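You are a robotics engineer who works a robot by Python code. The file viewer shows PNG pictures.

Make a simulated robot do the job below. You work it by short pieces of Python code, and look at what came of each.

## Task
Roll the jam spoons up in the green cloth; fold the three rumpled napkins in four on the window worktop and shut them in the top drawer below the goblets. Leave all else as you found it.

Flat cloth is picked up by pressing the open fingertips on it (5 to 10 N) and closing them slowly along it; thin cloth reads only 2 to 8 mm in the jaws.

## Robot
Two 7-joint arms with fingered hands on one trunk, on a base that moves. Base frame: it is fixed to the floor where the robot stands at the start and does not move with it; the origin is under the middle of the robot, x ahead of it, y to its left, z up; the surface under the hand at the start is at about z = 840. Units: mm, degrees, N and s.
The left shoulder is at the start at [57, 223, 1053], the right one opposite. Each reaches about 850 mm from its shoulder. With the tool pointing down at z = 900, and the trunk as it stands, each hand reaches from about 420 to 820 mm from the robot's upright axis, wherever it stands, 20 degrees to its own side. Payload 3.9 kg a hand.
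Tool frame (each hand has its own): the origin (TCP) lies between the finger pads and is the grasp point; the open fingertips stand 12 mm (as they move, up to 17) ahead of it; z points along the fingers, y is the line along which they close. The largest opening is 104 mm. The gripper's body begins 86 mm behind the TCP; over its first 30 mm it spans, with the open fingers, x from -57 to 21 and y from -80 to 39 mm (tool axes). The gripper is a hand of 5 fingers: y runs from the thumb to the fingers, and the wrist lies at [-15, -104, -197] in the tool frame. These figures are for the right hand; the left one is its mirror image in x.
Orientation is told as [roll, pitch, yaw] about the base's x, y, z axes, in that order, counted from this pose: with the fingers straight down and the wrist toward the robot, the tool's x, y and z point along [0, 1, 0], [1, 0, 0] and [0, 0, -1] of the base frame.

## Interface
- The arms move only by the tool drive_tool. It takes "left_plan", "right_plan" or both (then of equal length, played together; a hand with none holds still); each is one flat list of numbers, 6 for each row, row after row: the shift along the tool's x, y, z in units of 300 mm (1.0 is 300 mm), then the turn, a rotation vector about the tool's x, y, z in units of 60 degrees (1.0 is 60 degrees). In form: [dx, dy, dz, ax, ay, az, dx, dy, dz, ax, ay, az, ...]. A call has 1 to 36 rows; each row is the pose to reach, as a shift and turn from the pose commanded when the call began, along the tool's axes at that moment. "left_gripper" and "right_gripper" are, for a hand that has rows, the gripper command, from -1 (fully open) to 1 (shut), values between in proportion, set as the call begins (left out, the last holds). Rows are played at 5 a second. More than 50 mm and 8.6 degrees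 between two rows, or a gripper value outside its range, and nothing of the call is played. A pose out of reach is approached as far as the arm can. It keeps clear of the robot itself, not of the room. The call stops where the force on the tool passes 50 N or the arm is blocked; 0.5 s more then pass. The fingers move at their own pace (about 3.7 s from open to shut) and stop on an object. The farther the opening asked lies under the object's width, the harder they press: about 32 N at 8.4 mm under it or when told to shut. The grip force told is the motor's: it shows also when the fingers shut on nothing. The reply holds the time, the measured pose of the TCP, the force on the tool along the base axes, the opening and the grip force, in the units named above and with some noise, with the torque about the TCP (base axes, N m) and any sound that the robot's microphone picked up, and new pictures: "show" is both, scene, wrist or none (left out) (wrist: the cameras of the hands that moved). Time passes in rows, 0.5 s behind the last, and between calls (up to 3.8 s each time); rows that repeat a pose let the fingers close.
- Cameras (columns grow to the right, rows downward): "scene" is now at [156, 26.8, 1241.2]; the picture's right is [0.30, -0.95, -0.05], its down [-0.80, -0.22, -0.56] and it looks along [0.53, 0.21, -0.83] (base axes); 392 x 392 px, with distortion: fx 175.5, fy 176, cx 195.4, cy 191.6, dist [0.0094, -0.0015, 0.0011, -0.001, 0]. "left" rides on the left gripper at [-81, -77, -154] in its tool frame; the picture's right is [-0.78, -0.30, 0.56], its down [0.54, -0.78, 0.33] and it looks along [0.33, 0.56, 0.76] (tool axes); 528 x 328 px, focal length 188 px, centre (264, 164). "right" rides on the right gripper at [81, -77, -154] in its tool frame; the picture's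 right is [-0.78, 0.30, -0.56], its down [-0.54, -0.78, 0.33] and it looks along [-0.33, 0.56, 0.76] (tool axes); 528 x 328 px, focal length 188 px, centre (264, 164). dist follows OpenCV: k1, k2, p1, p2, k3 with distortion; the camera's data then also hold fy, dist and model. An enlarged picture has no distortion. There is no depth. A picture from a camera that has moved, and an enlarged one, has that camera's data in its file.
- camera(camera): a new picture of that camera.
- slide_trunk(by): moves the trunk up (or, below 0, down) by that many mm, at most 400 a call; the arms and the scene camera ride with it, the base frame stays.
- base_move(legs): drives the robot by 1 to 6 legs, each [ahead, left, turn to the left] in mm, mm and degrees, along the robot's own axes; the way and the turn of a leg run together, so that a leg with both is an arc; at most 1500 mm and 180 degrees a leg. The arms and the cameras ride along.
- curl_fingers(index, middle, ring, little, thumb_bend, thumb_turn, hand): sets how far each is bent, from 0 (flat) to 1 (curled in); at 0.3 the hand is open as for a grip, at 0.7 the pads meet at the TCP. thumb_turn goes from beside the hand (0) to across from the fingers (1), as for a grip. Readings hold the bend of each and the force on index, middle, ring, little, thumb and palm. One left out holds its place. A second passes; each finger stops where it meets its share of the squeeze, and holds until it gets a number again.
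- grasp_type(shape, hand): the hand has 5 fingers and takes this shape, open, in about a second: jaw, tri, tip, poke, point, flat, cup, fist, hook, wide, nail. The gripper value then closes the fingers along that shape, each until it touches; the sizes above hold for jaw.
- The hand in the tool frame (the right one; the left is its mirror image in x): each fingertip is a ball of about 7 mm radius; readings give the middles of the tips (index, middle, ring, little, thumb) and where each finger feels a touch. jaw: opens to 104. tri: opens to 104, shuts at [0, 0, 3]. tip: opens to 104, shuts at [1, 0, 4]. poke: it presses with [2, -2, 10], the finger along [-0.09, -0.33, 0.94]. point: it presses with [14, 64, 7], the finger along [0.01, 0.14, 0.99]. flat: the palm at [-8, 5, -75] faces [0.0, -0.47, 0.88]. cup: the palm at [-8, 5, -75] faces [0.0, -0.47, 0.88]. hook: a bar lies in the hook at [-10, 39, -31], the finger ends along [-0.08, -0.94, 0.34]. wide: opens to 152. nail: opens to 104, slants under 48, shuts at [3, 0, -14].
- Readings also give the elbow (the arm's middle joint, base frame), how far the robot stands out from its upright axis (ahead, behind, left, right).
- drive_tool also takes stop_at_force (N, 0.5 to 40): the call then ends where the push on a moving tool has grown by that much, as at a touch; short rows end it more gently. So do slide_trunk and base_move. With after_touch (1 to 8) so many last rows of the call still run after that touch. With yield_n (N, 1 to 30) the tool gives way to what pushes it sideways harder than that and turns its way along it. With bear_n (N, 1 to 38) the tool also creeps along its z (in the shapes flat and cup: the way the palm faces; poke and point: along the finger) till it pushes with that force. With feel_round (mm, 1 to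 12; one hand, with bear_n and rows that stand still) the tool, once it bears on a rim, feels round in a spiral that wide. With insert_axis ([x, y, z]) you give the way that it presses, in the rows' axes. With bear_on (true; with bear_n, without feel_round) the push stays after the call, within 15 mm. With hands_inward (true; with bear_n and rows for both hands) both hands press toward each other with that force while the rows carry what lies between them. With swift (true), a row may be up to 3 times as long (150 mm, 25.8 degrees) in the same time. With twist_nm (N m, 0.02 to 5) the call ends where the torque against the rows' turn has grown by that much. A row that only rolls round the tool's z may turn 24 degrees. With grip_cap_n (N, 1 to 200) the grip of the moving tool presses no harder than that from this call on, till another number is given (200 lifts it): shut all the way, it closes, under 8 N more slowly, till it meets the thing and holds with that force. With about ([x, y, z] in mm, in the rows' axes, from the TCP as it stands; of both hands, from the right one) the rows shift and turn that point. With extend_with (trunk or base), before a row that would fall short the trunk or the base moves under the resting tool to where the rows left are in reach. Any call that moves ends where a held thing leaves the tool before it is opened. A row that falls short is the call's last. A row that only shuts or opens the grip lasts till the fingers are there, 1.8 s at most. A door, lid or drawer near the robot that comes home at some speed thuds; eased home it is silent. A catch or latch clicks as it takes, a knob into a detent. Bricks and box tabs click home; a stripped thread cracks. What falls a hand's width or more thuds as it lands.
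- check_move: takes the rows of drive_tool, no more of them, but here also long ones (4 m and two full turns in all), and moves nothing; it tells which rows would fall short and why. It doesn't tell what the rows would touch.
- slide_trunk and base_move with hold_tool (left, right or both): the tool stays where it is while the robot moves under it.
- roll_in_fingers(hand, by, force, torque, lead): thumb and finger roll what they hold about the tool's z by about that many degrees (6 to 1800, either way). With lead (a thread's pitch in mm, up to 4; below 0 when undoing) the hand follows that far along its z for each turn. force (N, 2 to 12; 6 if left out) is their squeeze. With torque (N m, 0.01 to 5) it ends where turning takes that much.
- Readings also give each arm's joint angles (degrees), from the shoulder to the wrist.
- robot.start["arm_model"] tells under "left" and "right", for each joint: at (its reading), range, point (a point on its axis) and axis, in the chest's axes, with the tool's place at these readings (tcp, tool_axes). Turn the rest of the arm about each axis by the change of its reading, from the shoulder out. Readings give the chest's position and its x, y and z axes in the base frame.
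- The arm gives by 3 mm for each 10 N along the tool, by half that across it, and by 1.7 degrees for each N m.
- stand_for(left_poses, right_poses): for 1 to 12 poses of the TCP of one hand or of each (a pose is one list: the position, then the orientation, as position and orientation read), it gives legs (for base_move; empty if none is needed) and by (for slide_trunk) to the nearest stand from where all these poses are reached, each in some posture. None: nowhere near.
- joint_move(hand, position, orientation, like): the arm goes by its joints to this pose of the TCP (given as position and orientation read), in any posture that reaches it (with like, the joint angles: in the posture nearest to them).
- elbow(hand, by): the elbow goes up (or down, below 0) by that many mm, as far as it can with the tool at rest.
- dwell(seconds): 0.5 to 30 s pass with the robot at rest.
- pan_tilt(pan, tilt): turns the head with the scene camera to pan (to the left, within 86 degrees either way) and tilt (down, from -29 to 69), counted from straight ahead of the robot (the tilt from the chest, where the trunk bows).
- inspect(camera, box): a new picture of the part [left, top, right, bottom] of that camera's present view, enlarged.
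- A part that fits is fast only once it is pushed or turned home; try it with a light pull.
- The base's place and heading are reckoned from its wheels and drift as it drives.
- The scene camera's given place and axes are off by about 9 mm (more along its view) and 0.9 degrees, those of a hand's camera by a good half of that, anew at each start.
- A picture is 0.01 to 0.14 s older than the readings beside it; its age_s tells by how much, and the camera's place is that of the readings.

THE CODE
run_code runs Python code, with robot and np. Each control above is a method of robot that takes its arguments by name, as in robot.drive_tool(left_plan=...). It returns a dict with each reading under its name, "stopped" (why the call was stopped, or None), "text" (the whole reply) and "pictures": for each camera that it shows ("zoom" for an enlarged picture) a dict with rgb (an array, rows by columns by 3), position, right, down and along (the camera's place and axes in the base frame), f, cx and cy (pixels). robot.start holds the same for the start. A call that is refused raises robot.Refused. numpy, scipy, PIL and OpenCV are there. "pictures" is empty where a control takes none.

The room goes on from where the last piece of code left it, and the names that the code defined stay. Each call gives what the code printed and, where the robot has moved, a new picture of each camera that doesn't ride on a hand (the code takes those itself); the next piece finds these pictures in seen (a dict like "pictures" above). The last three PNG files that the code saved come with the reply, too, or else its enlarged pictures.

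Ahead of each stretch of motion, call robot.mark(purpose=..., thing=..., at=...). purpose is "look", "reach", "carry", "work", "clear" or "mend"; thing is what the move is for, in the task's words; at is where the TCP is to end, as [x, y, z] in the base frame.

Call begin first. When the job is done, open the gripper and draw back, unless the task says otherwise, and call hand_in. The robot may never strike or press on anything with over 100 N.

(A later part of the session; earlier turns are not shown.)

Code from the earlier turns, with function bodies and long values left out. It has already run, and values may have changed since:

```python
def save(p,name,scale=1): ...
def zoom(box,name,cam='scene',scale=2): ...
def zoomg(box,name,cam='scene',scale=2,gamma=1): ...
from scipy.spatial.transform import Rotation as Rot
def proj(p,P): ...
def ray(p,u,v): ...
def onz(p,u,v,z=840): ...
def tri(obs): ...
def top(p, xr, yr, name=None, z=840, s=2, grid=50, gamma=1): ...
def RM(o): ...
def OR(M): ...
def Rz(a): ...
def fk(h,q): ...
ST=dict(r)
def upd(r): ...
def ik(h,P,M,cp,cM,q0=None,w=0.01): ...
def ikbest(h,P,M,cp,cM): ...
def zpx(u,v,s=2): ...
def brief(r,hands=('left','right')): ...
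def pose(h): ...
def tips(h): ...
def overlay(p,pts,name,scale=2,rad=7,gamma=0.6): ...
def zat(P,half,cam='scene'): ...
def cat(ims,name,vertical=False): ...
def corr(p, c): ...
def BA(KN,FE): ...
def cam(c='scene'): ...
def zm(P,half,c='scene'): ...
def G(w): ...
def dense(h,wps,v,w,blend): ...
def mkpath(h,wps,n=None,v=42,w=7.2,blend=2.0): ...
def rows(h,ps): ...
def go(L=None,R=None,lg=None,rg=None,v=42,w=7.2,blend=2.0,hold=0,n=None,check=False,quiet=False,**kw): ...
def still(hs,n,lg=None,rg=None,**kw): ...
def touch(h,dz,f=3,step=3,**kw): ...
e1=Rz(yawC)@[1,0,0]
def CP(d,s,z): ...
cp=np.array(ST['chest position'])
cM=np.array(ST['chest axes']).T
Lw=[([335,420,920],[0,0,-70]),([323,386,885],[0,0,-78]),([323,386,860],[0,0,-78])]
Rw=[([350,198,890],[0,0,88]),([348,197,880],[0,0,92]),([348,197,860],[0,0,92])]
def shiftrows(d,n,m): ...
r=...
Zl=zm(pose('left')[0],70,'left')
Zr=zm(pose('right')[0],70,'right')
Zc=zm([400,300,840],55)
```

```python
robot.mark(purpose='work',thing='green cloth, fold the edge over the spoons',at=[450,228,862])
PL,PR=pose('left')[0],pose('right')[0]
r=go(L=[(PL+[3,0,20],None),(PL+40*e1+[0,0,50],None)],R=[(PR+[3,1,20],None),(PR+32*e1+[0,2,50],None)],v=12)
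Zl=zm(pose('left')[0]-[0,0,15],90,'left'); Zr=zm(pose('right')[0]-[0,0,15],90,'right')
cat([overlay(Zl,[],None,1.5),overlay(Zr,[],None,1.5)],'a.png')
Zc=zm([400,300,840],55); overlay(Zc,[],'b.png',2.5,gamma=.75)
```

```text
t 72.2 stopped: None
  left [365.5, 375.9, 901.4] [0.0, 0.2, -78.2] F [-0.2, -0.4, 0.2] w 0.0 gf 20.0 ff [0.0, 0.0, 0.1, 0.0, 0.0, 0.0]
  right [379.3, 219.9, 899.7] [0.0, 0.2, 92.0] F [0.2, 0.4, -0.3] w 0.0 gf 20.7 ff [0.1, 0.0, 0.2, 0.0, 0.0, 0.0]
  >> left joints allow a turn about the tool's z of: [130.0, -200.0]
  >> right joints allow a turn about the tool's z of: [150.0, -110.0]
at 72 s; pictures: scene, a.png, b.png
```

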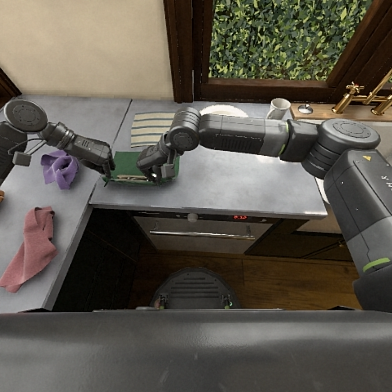

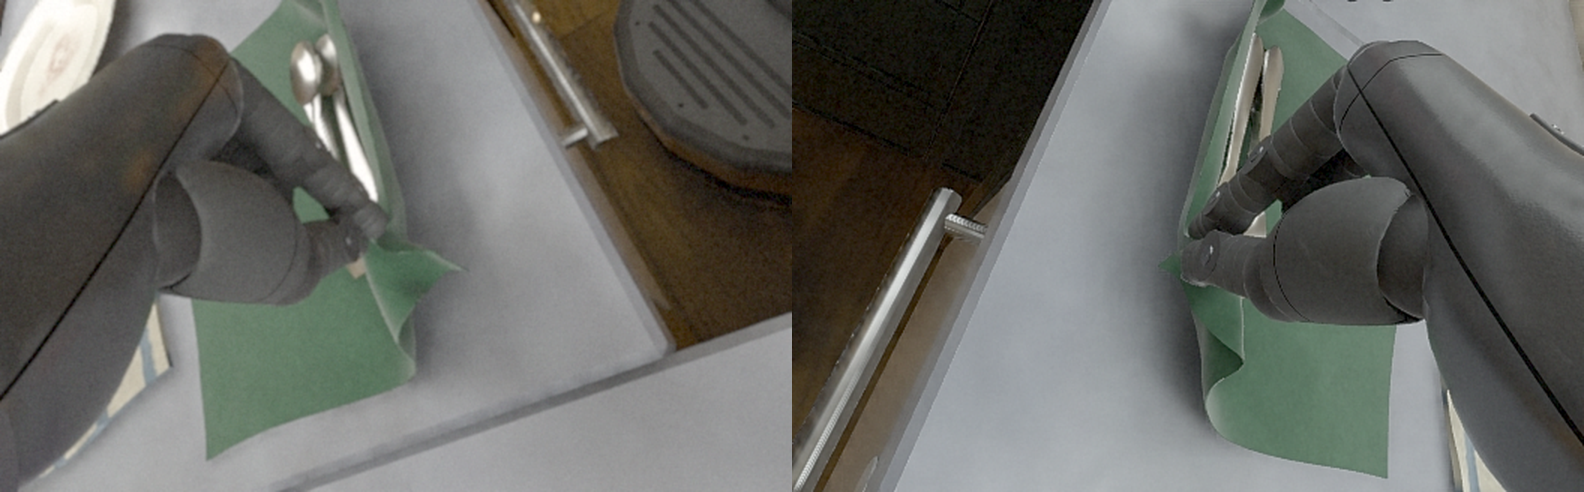

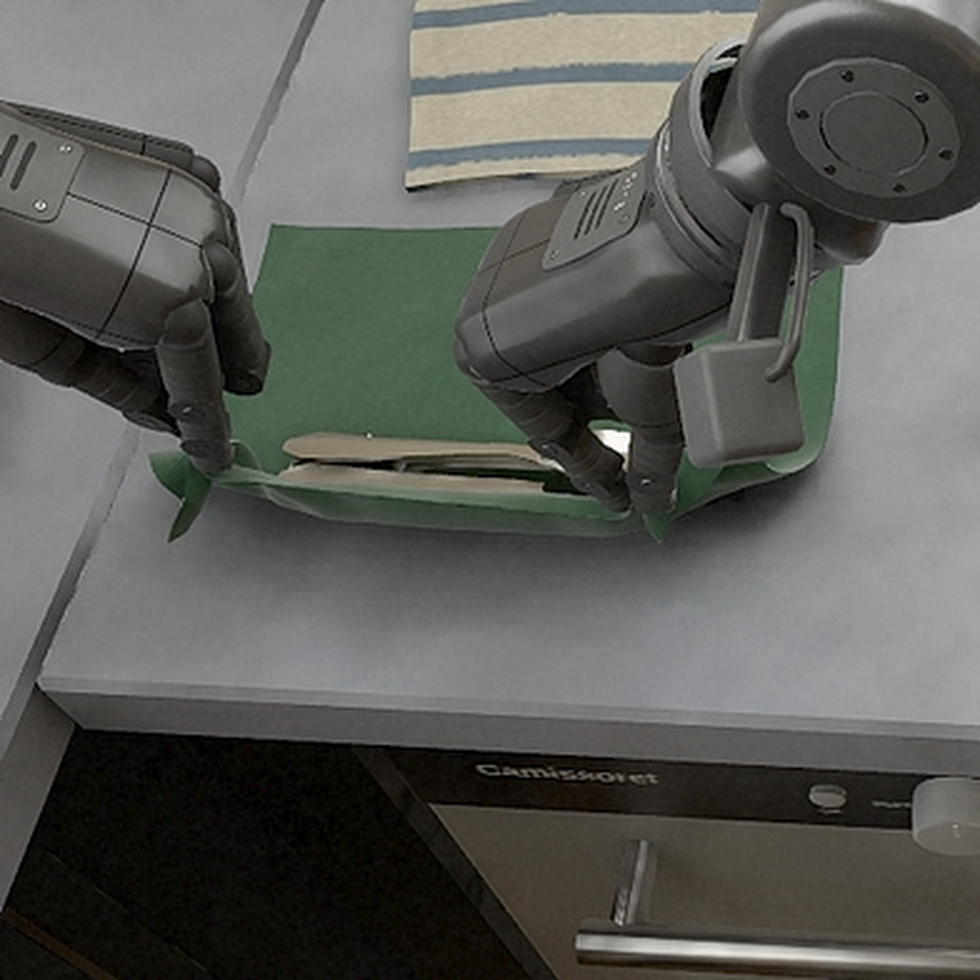

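```python
print([onz(Zc,*zpx(u,v,2.5),z) for u,v,z in[(285,443,855),(280,470,850),(370,433,850),(273,225,841)]])
r=go(L=[([398,380,905],None),([432,384,893],None),([444,386,868],None)],R=[([416,224,905],None),([451,229,893],None),([463,231,868],None)],v=12)
Zl=zm(pose('left')[0]-[0,0,15],110,'left'); Zr=zm(pose('right')[0]-[0,0,15],110,'right')
cat([overlay(Zl,[],None,1.5),overlay(Zr,[],None,1.5)],'a.png')
Zc=zm([420,300,840],50); overlay(Zc,[],'b.png',2.5,gamma=.7)
```

```text
[array([400.6, 378. , 855. ]), array([391. , 377.6, 850. ]), array([415.5, 350.3, 850. ]), array([521.1, 445.6, 841. ])]
t 74.8 stopped: None
  left [443.7, 386.4, 867.7] [0.0, 0.2, -78.2] F [-0.3, -0.4, 0.8] w 0.0 gf 19.7 ff [0.1, 0.0, 0.0, 0.0, 0.1, 0.0]
  right [462.7, 230.8, 867.3] [0.1, 0.2, 92.0] F [0.3, 0.5, 0.4] w 0.0 gf 20.1 ff [0.0, 0.1, 0.0, 0.0, 0.1, 0.0]
  >> left joints allow a turn about the tool's z of: [110.0, -220.0]
  >> right joints allow a turn about the tool's z of: [140.0, -50.0]
at 75 s; pictures: scene, a.png, b.png
```

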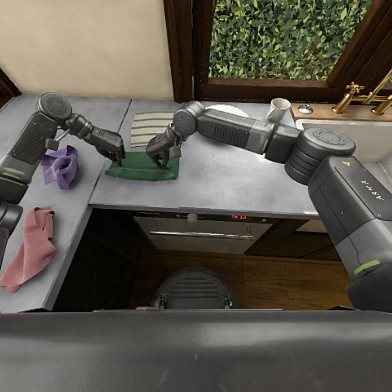

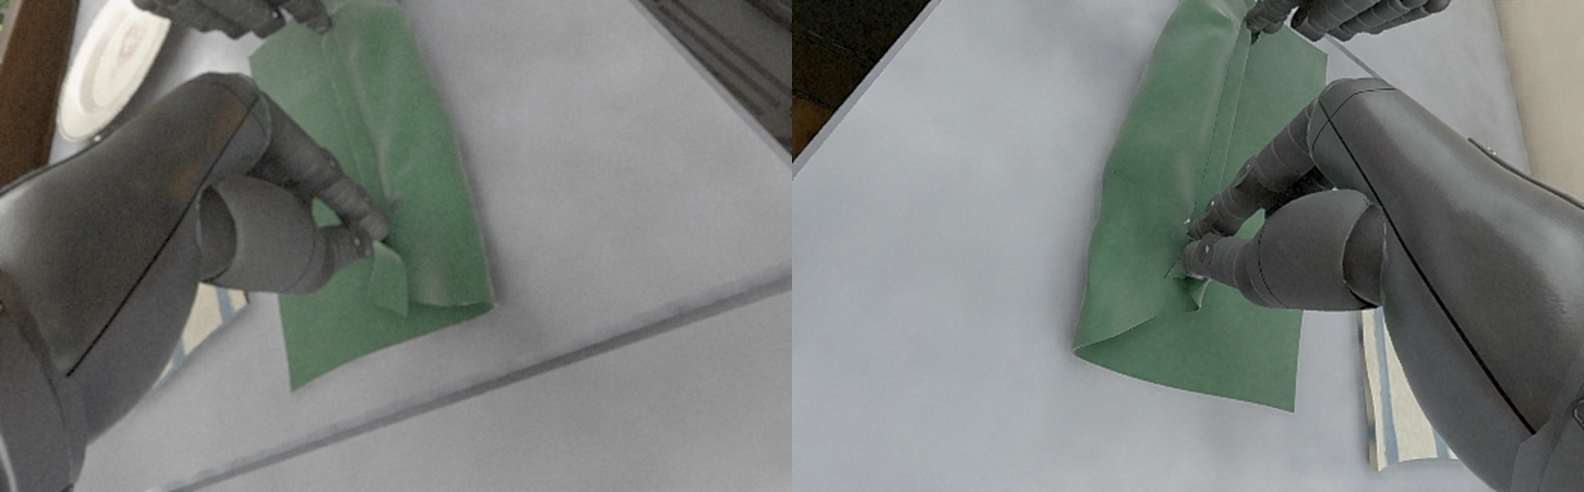

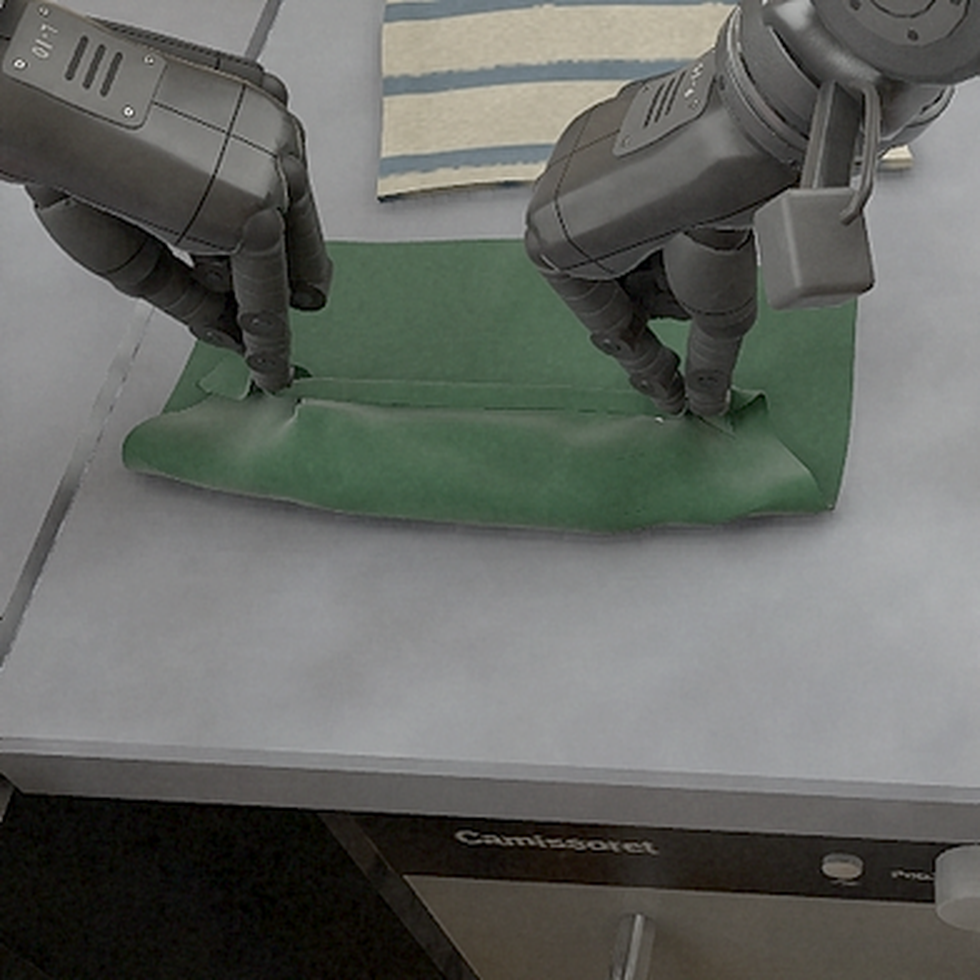

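```python
r=go(L=[([452,387,866],None),([453,387,858],None)],R=[([470,232,866],None),([471,232,858],None)],v=6,blend=1,stop_at_force=4)
robot.mark(purpose='clear',thing='green cloth',at=[470,190,910])
r=go(L=[([453,397,862],None)],R=[([471,222,862],None)],v=3,blend=1,lg=G(30),rg=G(30))
r=go(L=[([453,400,900],None),([430,420,930],[0,0,-50])],R=[([471,219,900],None),([450,60,960],[0,0,50])],v=[20,40])
Zc=zm([440,310,840],45); overlay(Zc,[],'b.png',2.5,gamma=.7); top(Zc,(330,600),(140,480),'c.png',z=848,s=3,grid=20,gamma=.7)
Zl=zm([430,320,850],110,'left'); Zr=zm([440,280,850],80,'right')
cat([overlay(Zl,[],None,1.5),overlay(Zr,[],None,1.5)],'a.png')
```

```text
t 75.9 stopped: None
  left [453.5, 387.1, 858.8] [0.0, 0.2, -78.2] F [-0.2, -0.5, 1.4] w 0.0 gf 19.5 ff [0.0, 0.0, 0.0, 0.0, 0.0, 0.1]
  right [471.4, 232.6, 858.4] [0.1, 0.2, 92.0] F [0.1, 0.3, 0.9] w 0.0 gf 20.0 ff [0.1, 0.0, 0.0, 0.0, 0.0, 0.0]
  >> left joints allow a turn about the tool's z of: [100.0, -150.0]
  >> right joints allow a turn about the tool's z of: [140.0, -50.0]
t 77.4 stopped: None
  left [452.5, 397.0, 861.0] [0.0, 0.2, -78.2] F [-0.1, 0.3, 0.4] w 29.7 gf 0.1 ff [0.0, 0.0, 0.1, 0.1, 0.0, 0.0]
  right [470.9, 221.4, 861.7] [0.0, 0.3, 92.0] F [0.0, -0.1, -0.2] w 31.3 gf 0.0 ff [0.1, 0.0, 0.0, 0.0, 0.0, 0.0]
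  >> left joints allow a turn about the tool's z of: [100.0, -150.0]
  >> right joints allow a turn about the tool's z of: [140.0, -50.0]
t 79.9 stopped: None
  left [430.2, 419.9, 929.9] [-0.2, 0.1, -49.9] F [-0.2, 0.2, 0.0] w 29.7 gf 0.1 ff [0.1, 0.0, 0.1, 0.1, 0.1, 0.1]
  right [451.4, 59.5, 959.3] [0.1, -0.1, 50.0] F [0.2, 0.1, -0.2] w 31.3 gf 0.0 ff [0.0, 0.0, 0.0, 0.0, 0.1, 0.0]
  >> left joints allow a turn about the tool's z of: [130.0, -200.0]
  >> right joints allow a turn about the tool's z of: [140.0, -200.0]
at 80 s; pictures: scene, b.png, c.png, a.png
```

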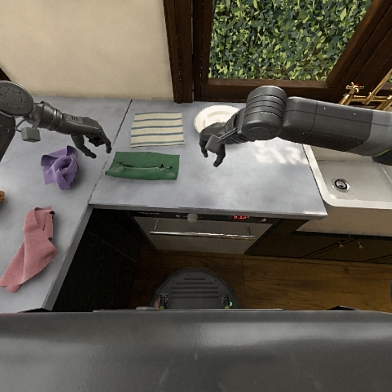

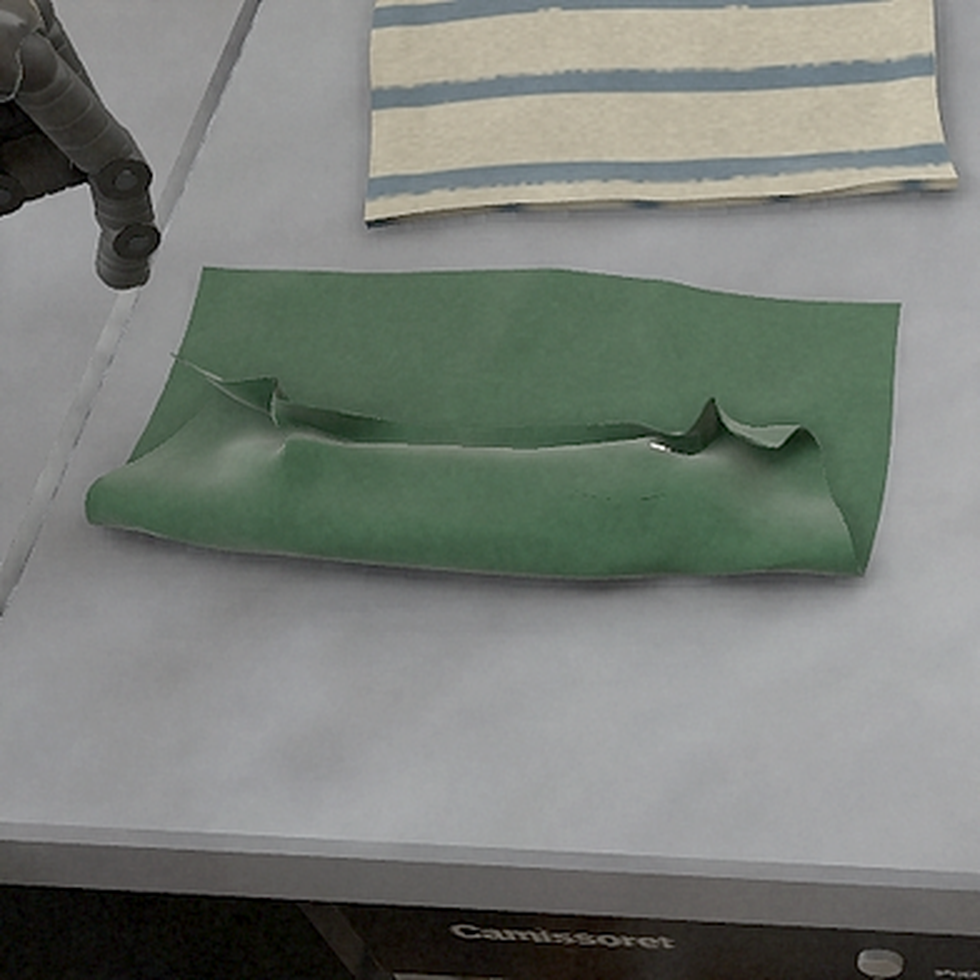

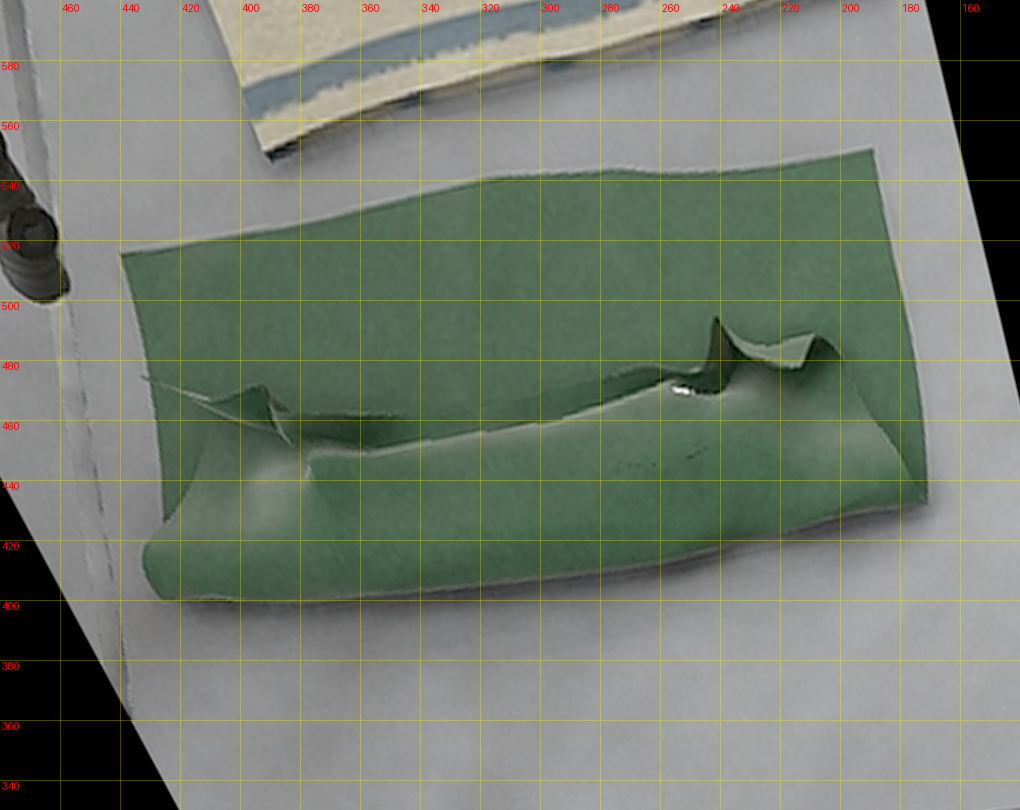

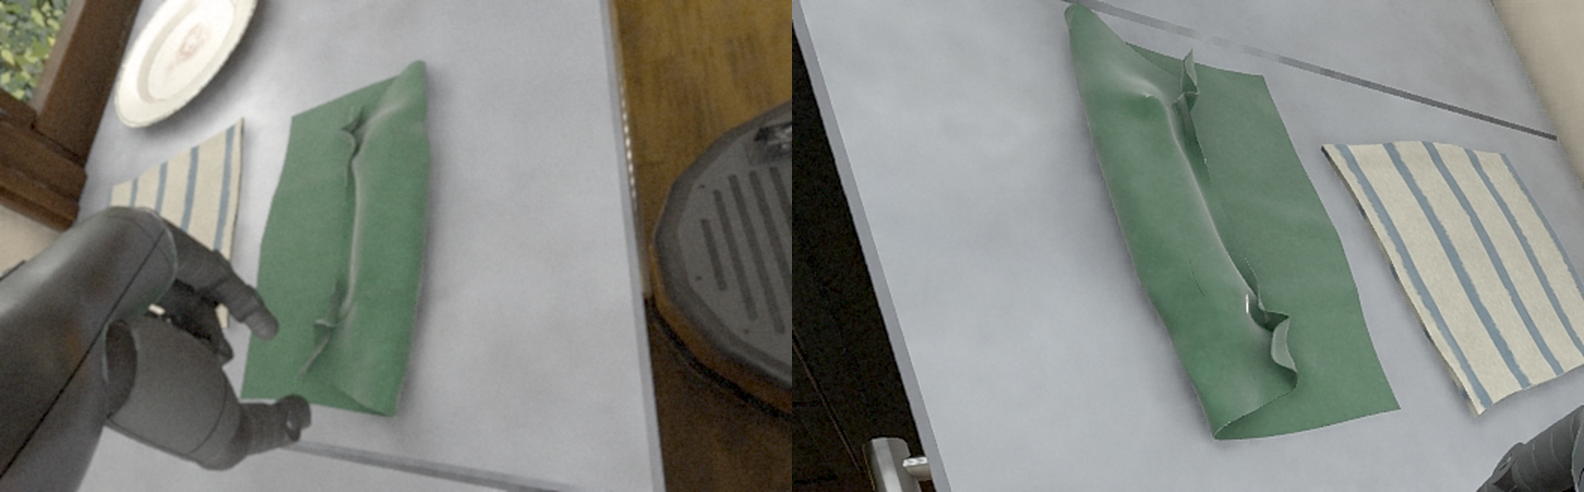

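```python
cp=np.array(ST['chest position']); cM=np.array(ST['chest axes']).T
for P,o in [([431,300,856],[0,0,8.5]),([431,300,868],[0,65,8.5]),([420,300,885],[0,85,8.5]),([431,300,858],[0,-25,8.5])]:
    print(P,o,ikbest('left',P,RM(o),cp,cM))
robot.mark(purpose='reach',thing='roll of spoons in the green cloth',at=[431.5,299,856])
upd(robot.grasp_type(shape='jaw',hand='left'))
Lw=[([431.5,305,900],[0,0,5]),([431.5,299,885],[0,0,8.5]),([431.5,299,868],[0,0,8.5])]
r=go(L=Lw,v=[35,20,15],lg=G(56)); print(r['left_fingertips']); print(tips('left'))
Zl=zm([431,299,850],110,'left'); Zr=zm([440,280,850],80,'right')
cat([overlay(Zl,tips('left'),None,1.5),overlay(Zr,tips('left'),None,1.5)],'a.png')
```

```text
[431, 300, 856] [0, 0, 8.5] (array([ 65. ,  51.4, -76.3, 115.4,  38.3, -71.3,  64. ]), np.float64(0.0014969915789849971), array([ 116.1,  518.3, 1061.3]), np.float64(28.621738802965055))
[431, 300, 868] [0, 65, 8.5] (array([  85.5,   16.2, -100.8,   40.3,  104.9, -102.7,   20.4]), np.float64(0.006267471910470266), array([ 269.9,  376.3, 1115.4]), np.float64(12.302174029532338))
[420, 300, 885] [0, 85, 8.5] (array([  87.4,    2.5, -145. ,   18.5,  146.6, -113. ,    5.4]), np.float64(20.61708671067301), array([ 292.1,  309.9, 1112.5]), np.float64(2.0000000000152767))
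[431, 300, 858] [0, -25, 8.5] (array([ 30.7,  50.3, -52.3, 124.9,  -2. , -63.9,  66. ]), np.float64(0.008668909010882006), array([ 36.2, 499.3, 969.7]), np.float64(19.13129646457088))
t 84.4 stopped: None
  left [432.3, 300.1, 868.3] [-0.4, -0.2, 8.7] F [-0.2, 0.1, 0.1] w 55.9 gf 0.0 ff [0.0, 0.0, 0.0, 0.1, 0.0, 0.0]
  >> left joints allow a turn about the tool's z of: [210.0, -40.0]
[[-5.3, 34.1, 4.1], [10.5, 35.0, 4.1], [26.9, 35.6, 0.2], [43.3, 37.8, -12.2], [0.0, -36.0, 3.3]]
[[466.8 300.  864.4]
 [465.3 315.7 864.2]
 [463.4 332.1 868. ]
 [463.1 348.7 880.3]
 [396.7 294.6 864.9]]
at 84 s; pictures: scene, a.png
```

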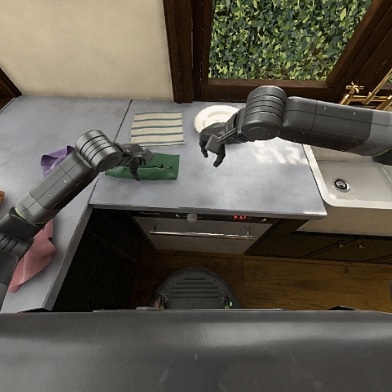

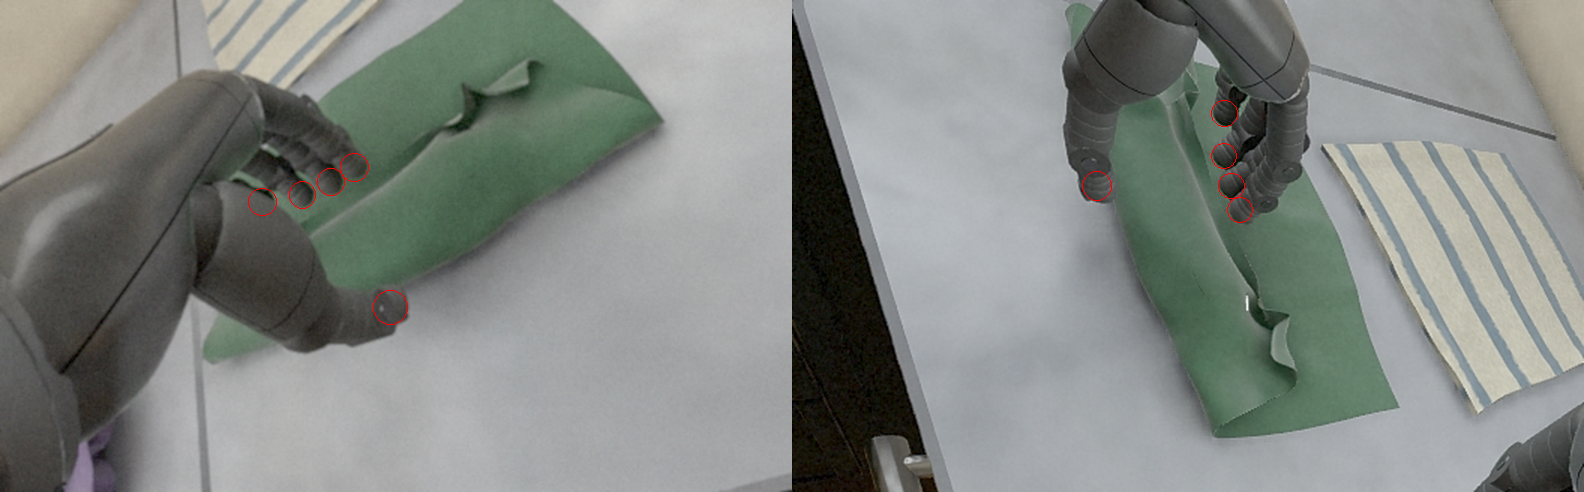

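```python
r=go(L=[([432,299,854.5],[0,0,8.5])],v=6,blend=1,stop_at_force=4)
robot.mark(purpose='work',thing='roll of spoons in the green cloth',at=[435,299,868])
r=still(['left'],6,lg=1,grip_cap_n=7); print(r['left_fingertips'])
def views(c=(440,300,850)):
    Zl=zm(c,120,'left'); Zr=zm(c,75,'right')
    cat([overlay(Zl,[],None,1.5),overlay(Zr,[],None,1.5)],'a.png')
    Zc=zm(c,45); overlay(Zc,[],'b.png',2.2,gamma=.7); return Zl,Zr,Zc
Zl,Zr,Zc=views()
```

```text
t 85.6 stopped: None
  left [431.7, 298.5, 854.3] [0.1, -0.1, 8.7] F [-0.3, 0.3, 0.2] w 55.9 gf 0.0 ff [0.1, 0.1, 0.1, 0.1, 0.0, 0.1]
  >> left joints allow a turn about the tool's z of: [210.0, -120.0]
t 89.6 stopped: None
  left [431.9, 298.7, 854.7] [0.1, -0.2, 8.8] F [-0.2, 0.4, 1.6] w 7.8 gf 6.9 ff [0.3, 0.1, 0.0, 0.0, 0.1, 0.0]
  >> left_mean force: [-0.16, 0.25, 1.15]
  >> left_touch: [-, -, -, -, [-0.6, -8.3, 2.5]]
  >> right_mean force: [0.16, 0.1, -0.16]
  >> left joints allow a turn about the tool's z of: [210.0, -120.0]
[[-6.4, 10.4, 4.3], [11.3, 5.7, 3.2], [28.2, 4.6, 0.1], [42.8, 4.6, -11.7], [-1.9, -16.2, 2.9]]
at 90 s; pictures: scene, a.png, b.png
```

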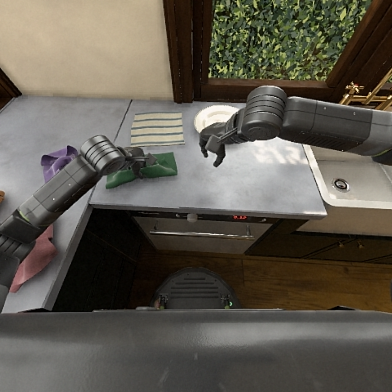

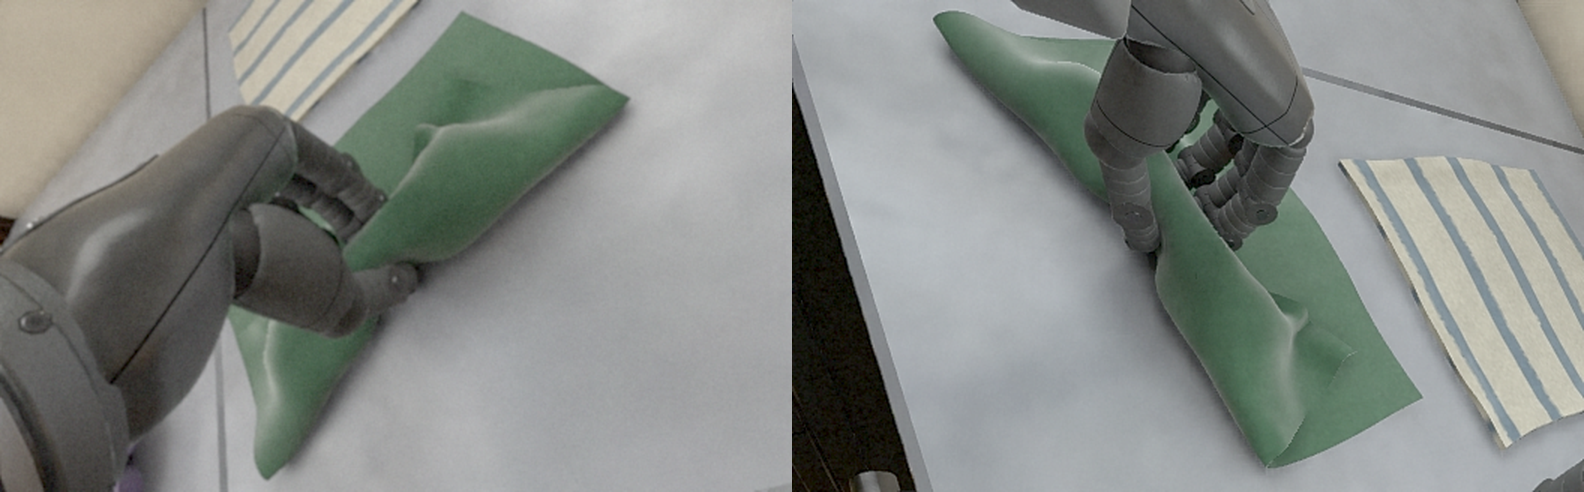

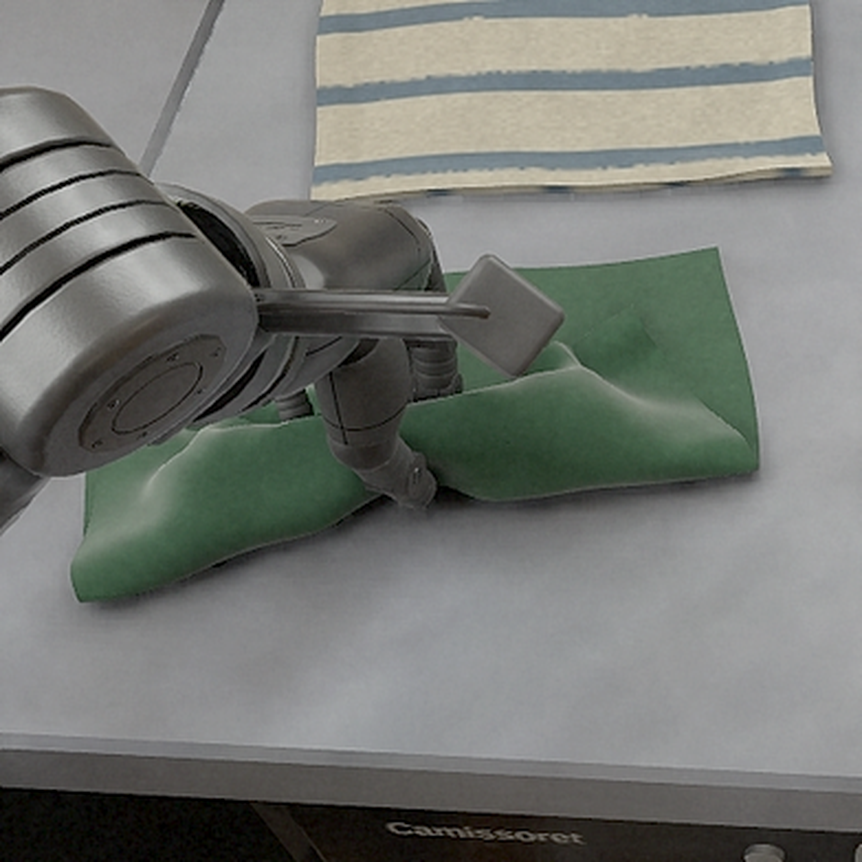

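```python
A_,ea=tri([(Zc,*zpx(565,345,2.2)),(Zl,*zpx(432,128,1.5)),(Zr,*zpx(1297-792,322,1.5))])
B_,eb=tri([(Zc,*zpx(205,427,2.2)),(Zl,*zpx(268,345,1.5)),(Zr,*zpx(1045-792,62,1.5))])
print(A_,ea,B_,eb,np.degrees(np.arctan2(A_[0]-B_[0],B_[1]-A_[1])))
top(Zc,(330,600),(140,480),'c.png',z=843,s=3,grid=20,gamma=.7)
```

```text
[488.9 258.6 852.9] [3.6963122997526194, 1.1260117679459385, 2.6062543592018095] [390.6 343.  893.7] [9.092442861657926, 6.745025050036673, 11.755890725498475] 49.32538243506663
at 90 s; pictures: c.png
```

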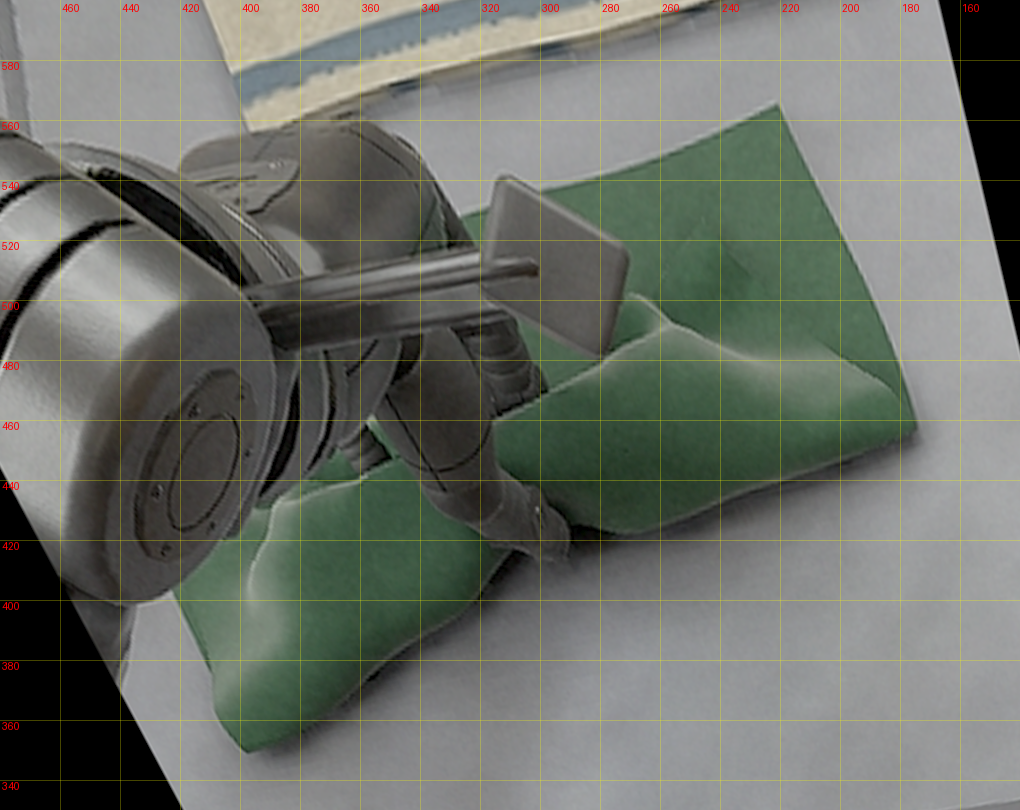

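```python
def turnM(M,ax_yaw,th,dyaw=0):
    a=Rz(ax_yaw)@[0,1,0]; return Rz(dyaw)@Rot.from_rotvec(a*np.radians(th)).as_matrix()@M
P,M=pose('left')
wp=[([432,299,860],turnM(M,24,20,-5)),([431,299,867],turnM(M,24,45,-10)),([430,299,875],turnM(M,24,72,-15))]
go(L=wp,w=6,check=True)
r=go(L=wp,w=6,stop_at_force=6); print(r['left_fingertips'],r['left_joint angles'])
Zl,Zr,Zc=views()
```

```text
15 rows; every row is in reach
left fingertips at the last pose, as now bent (base frame): [[430.0, 290.0, 866.0], [428.0, 308.0, 865.0], [430.0, 325.0, 864.0], [440.0, 341.0, 864.0], [422.0, 300.0, 889.0]]
t 93.8 stopped: None
  left [430.0, 299.1, 874.4] [-38.9, 66.8, -32.7] F [-0.7, -0.1, -0.1] w 0.3 gf 7.2 ff [0.1, 0.1, 0.0, 0.0, 0.3, 0.0]
  >> left joints allow a turn about the tool's z of: [0.0, -40.0]
[[-6.1, 6.6, 3.1], [11.1, -0.6, 4.1], [28.2, 4.6, 0.1], [43.5, 2.5, -11.9], [-1.4, -9.5, 1.1]] [77.5, 7.1, -65.8, 16.9, 77.8, -116.3, -2.1]
at 94 s; pictures: scene, a.png, b.png
```

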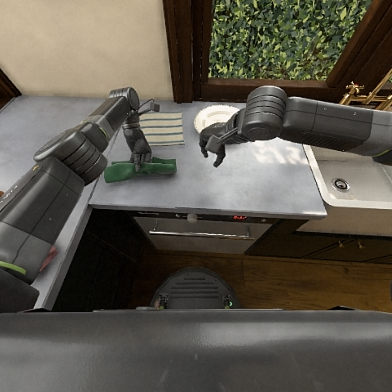

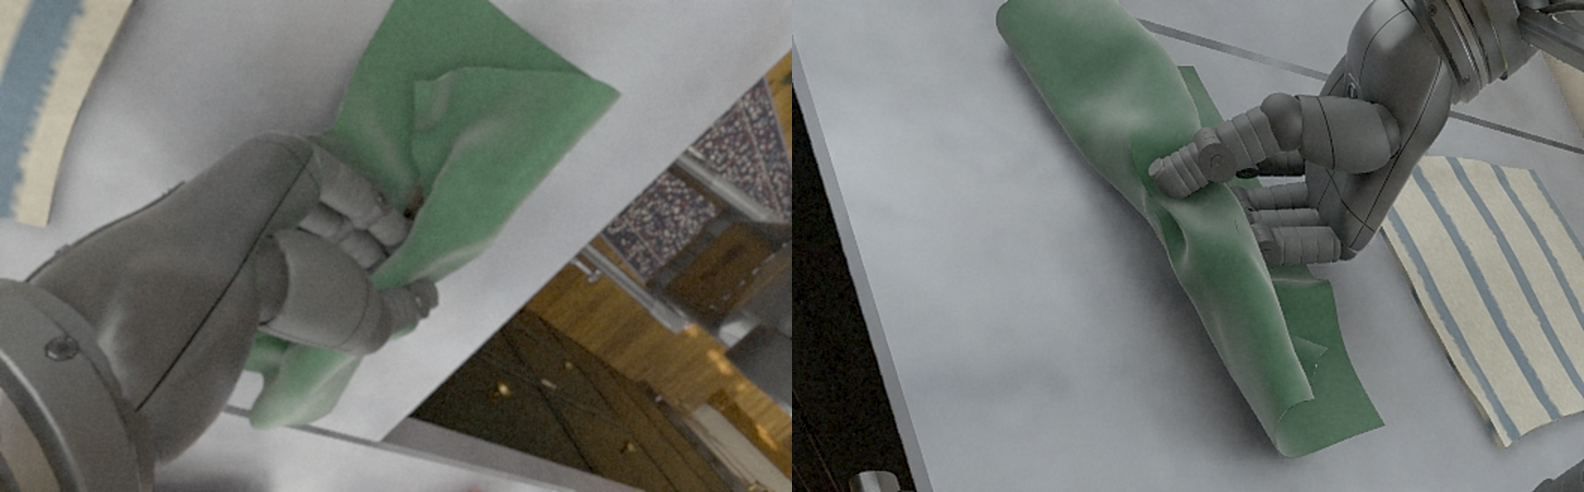

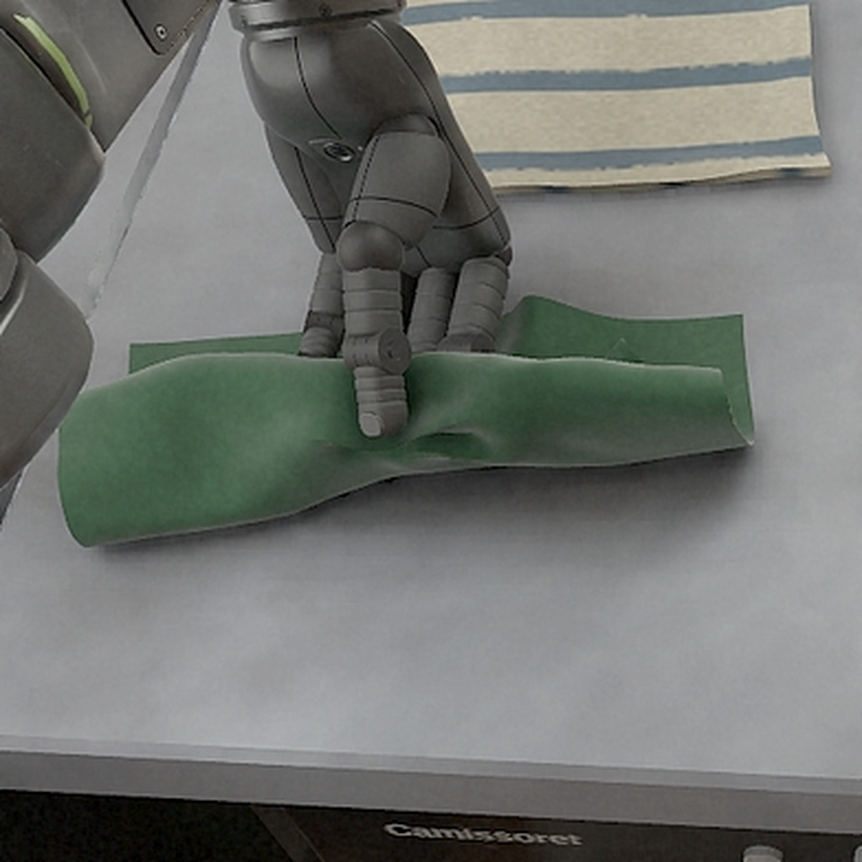

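```python
Zl=zm([435,265,860],55,'left'); overlay(Zl,[],'a.png',2,gamma=.55)
Zr=zm([440,260,860],45,'right'); overlay(Zr,[],'b.png',2,gamma=.55)
top(Zc,(330,600),(140,480),'c.png',z=855,s=3,grid=20,gamma=.7)
print(tips('left'))
```

```text
[[429.7 291.4 868.9]
 [425.2 309.4 870.9]
 [429.6 325.4 863.2]
 [439.2 342.3 865. ]
 [425.9 299.6 883.1]]
at 94 s; pictures: a.png, b.png, c.png
```

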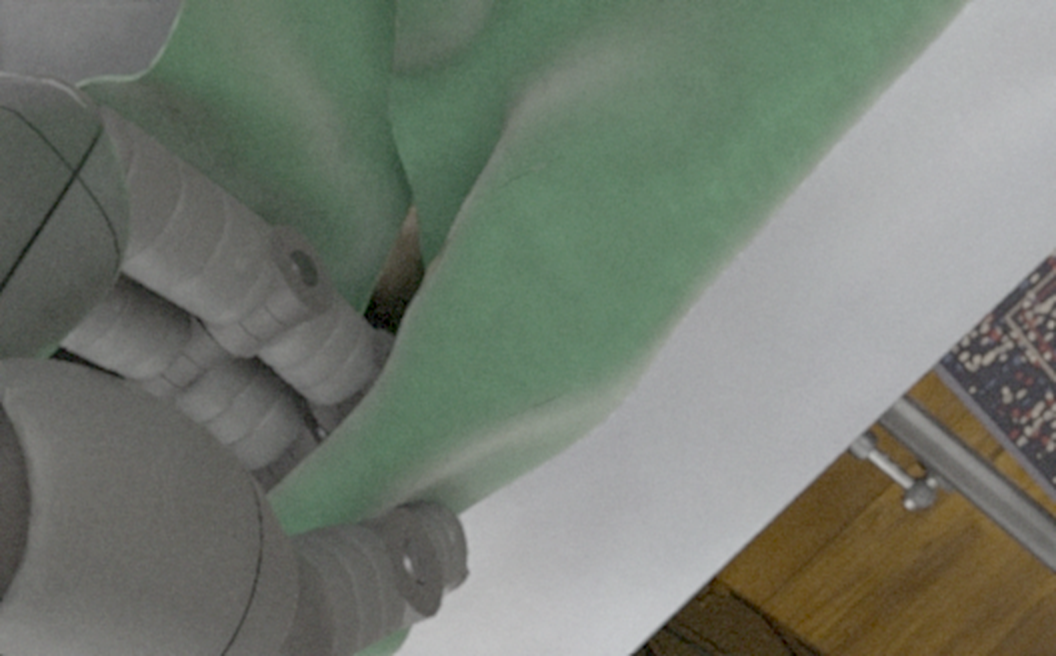

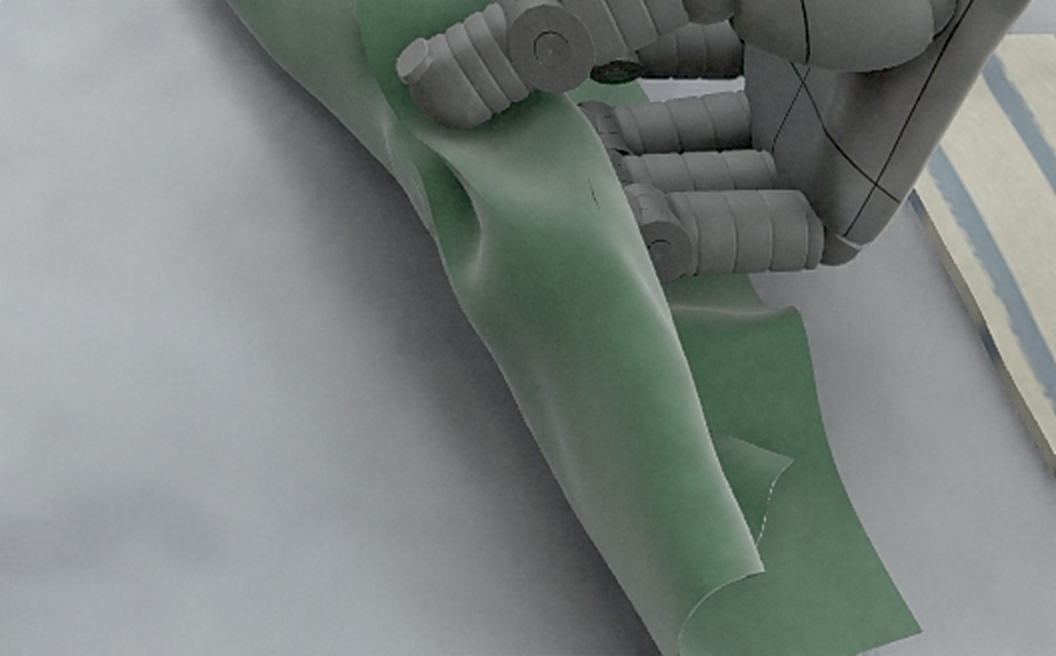

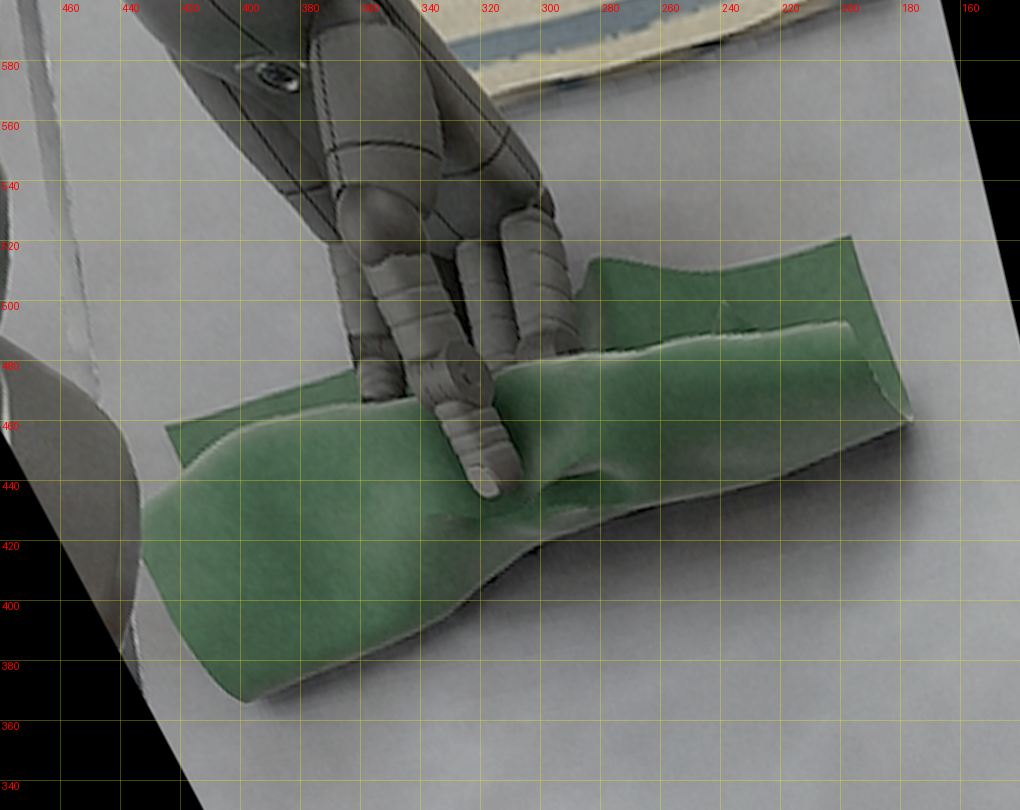

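```python
for z in (846,855,865): print(z,onz(Zl,*zpx(408,225),z),onz(Zl,*zpx(378,315),z),onz(Zl,*zpx(395,100),z))
Zl2=zm([440,300,860],150,'left'); overlay(Zl2,[],'a.png',2.4,gamma=.55)
Zr2=zm([440,300,860],80,'right'); overlay(Zr2,[],'b.png',2.4,gamma=.55)
print(Zl2['position'],Zr2['position'],Zc['position'])
```

```text
846 [451.8 267.5 846. ] [441.3 282.7 846. ] [471.8 255.2 846. ]
855 [457. 267. 855.] [447.  281.4 855. ] [476.  255.3 855. ]
865 [462.8 266.4 865. ] [453.4 279.9 865. ] [480.6 255.4 865. ]
[ 552.   257.1 1019.2] [ 339.6   52.6 1111.1] [  92.6   30.2 1354.1]
at 94 s; pictures: a.png, b.png
```

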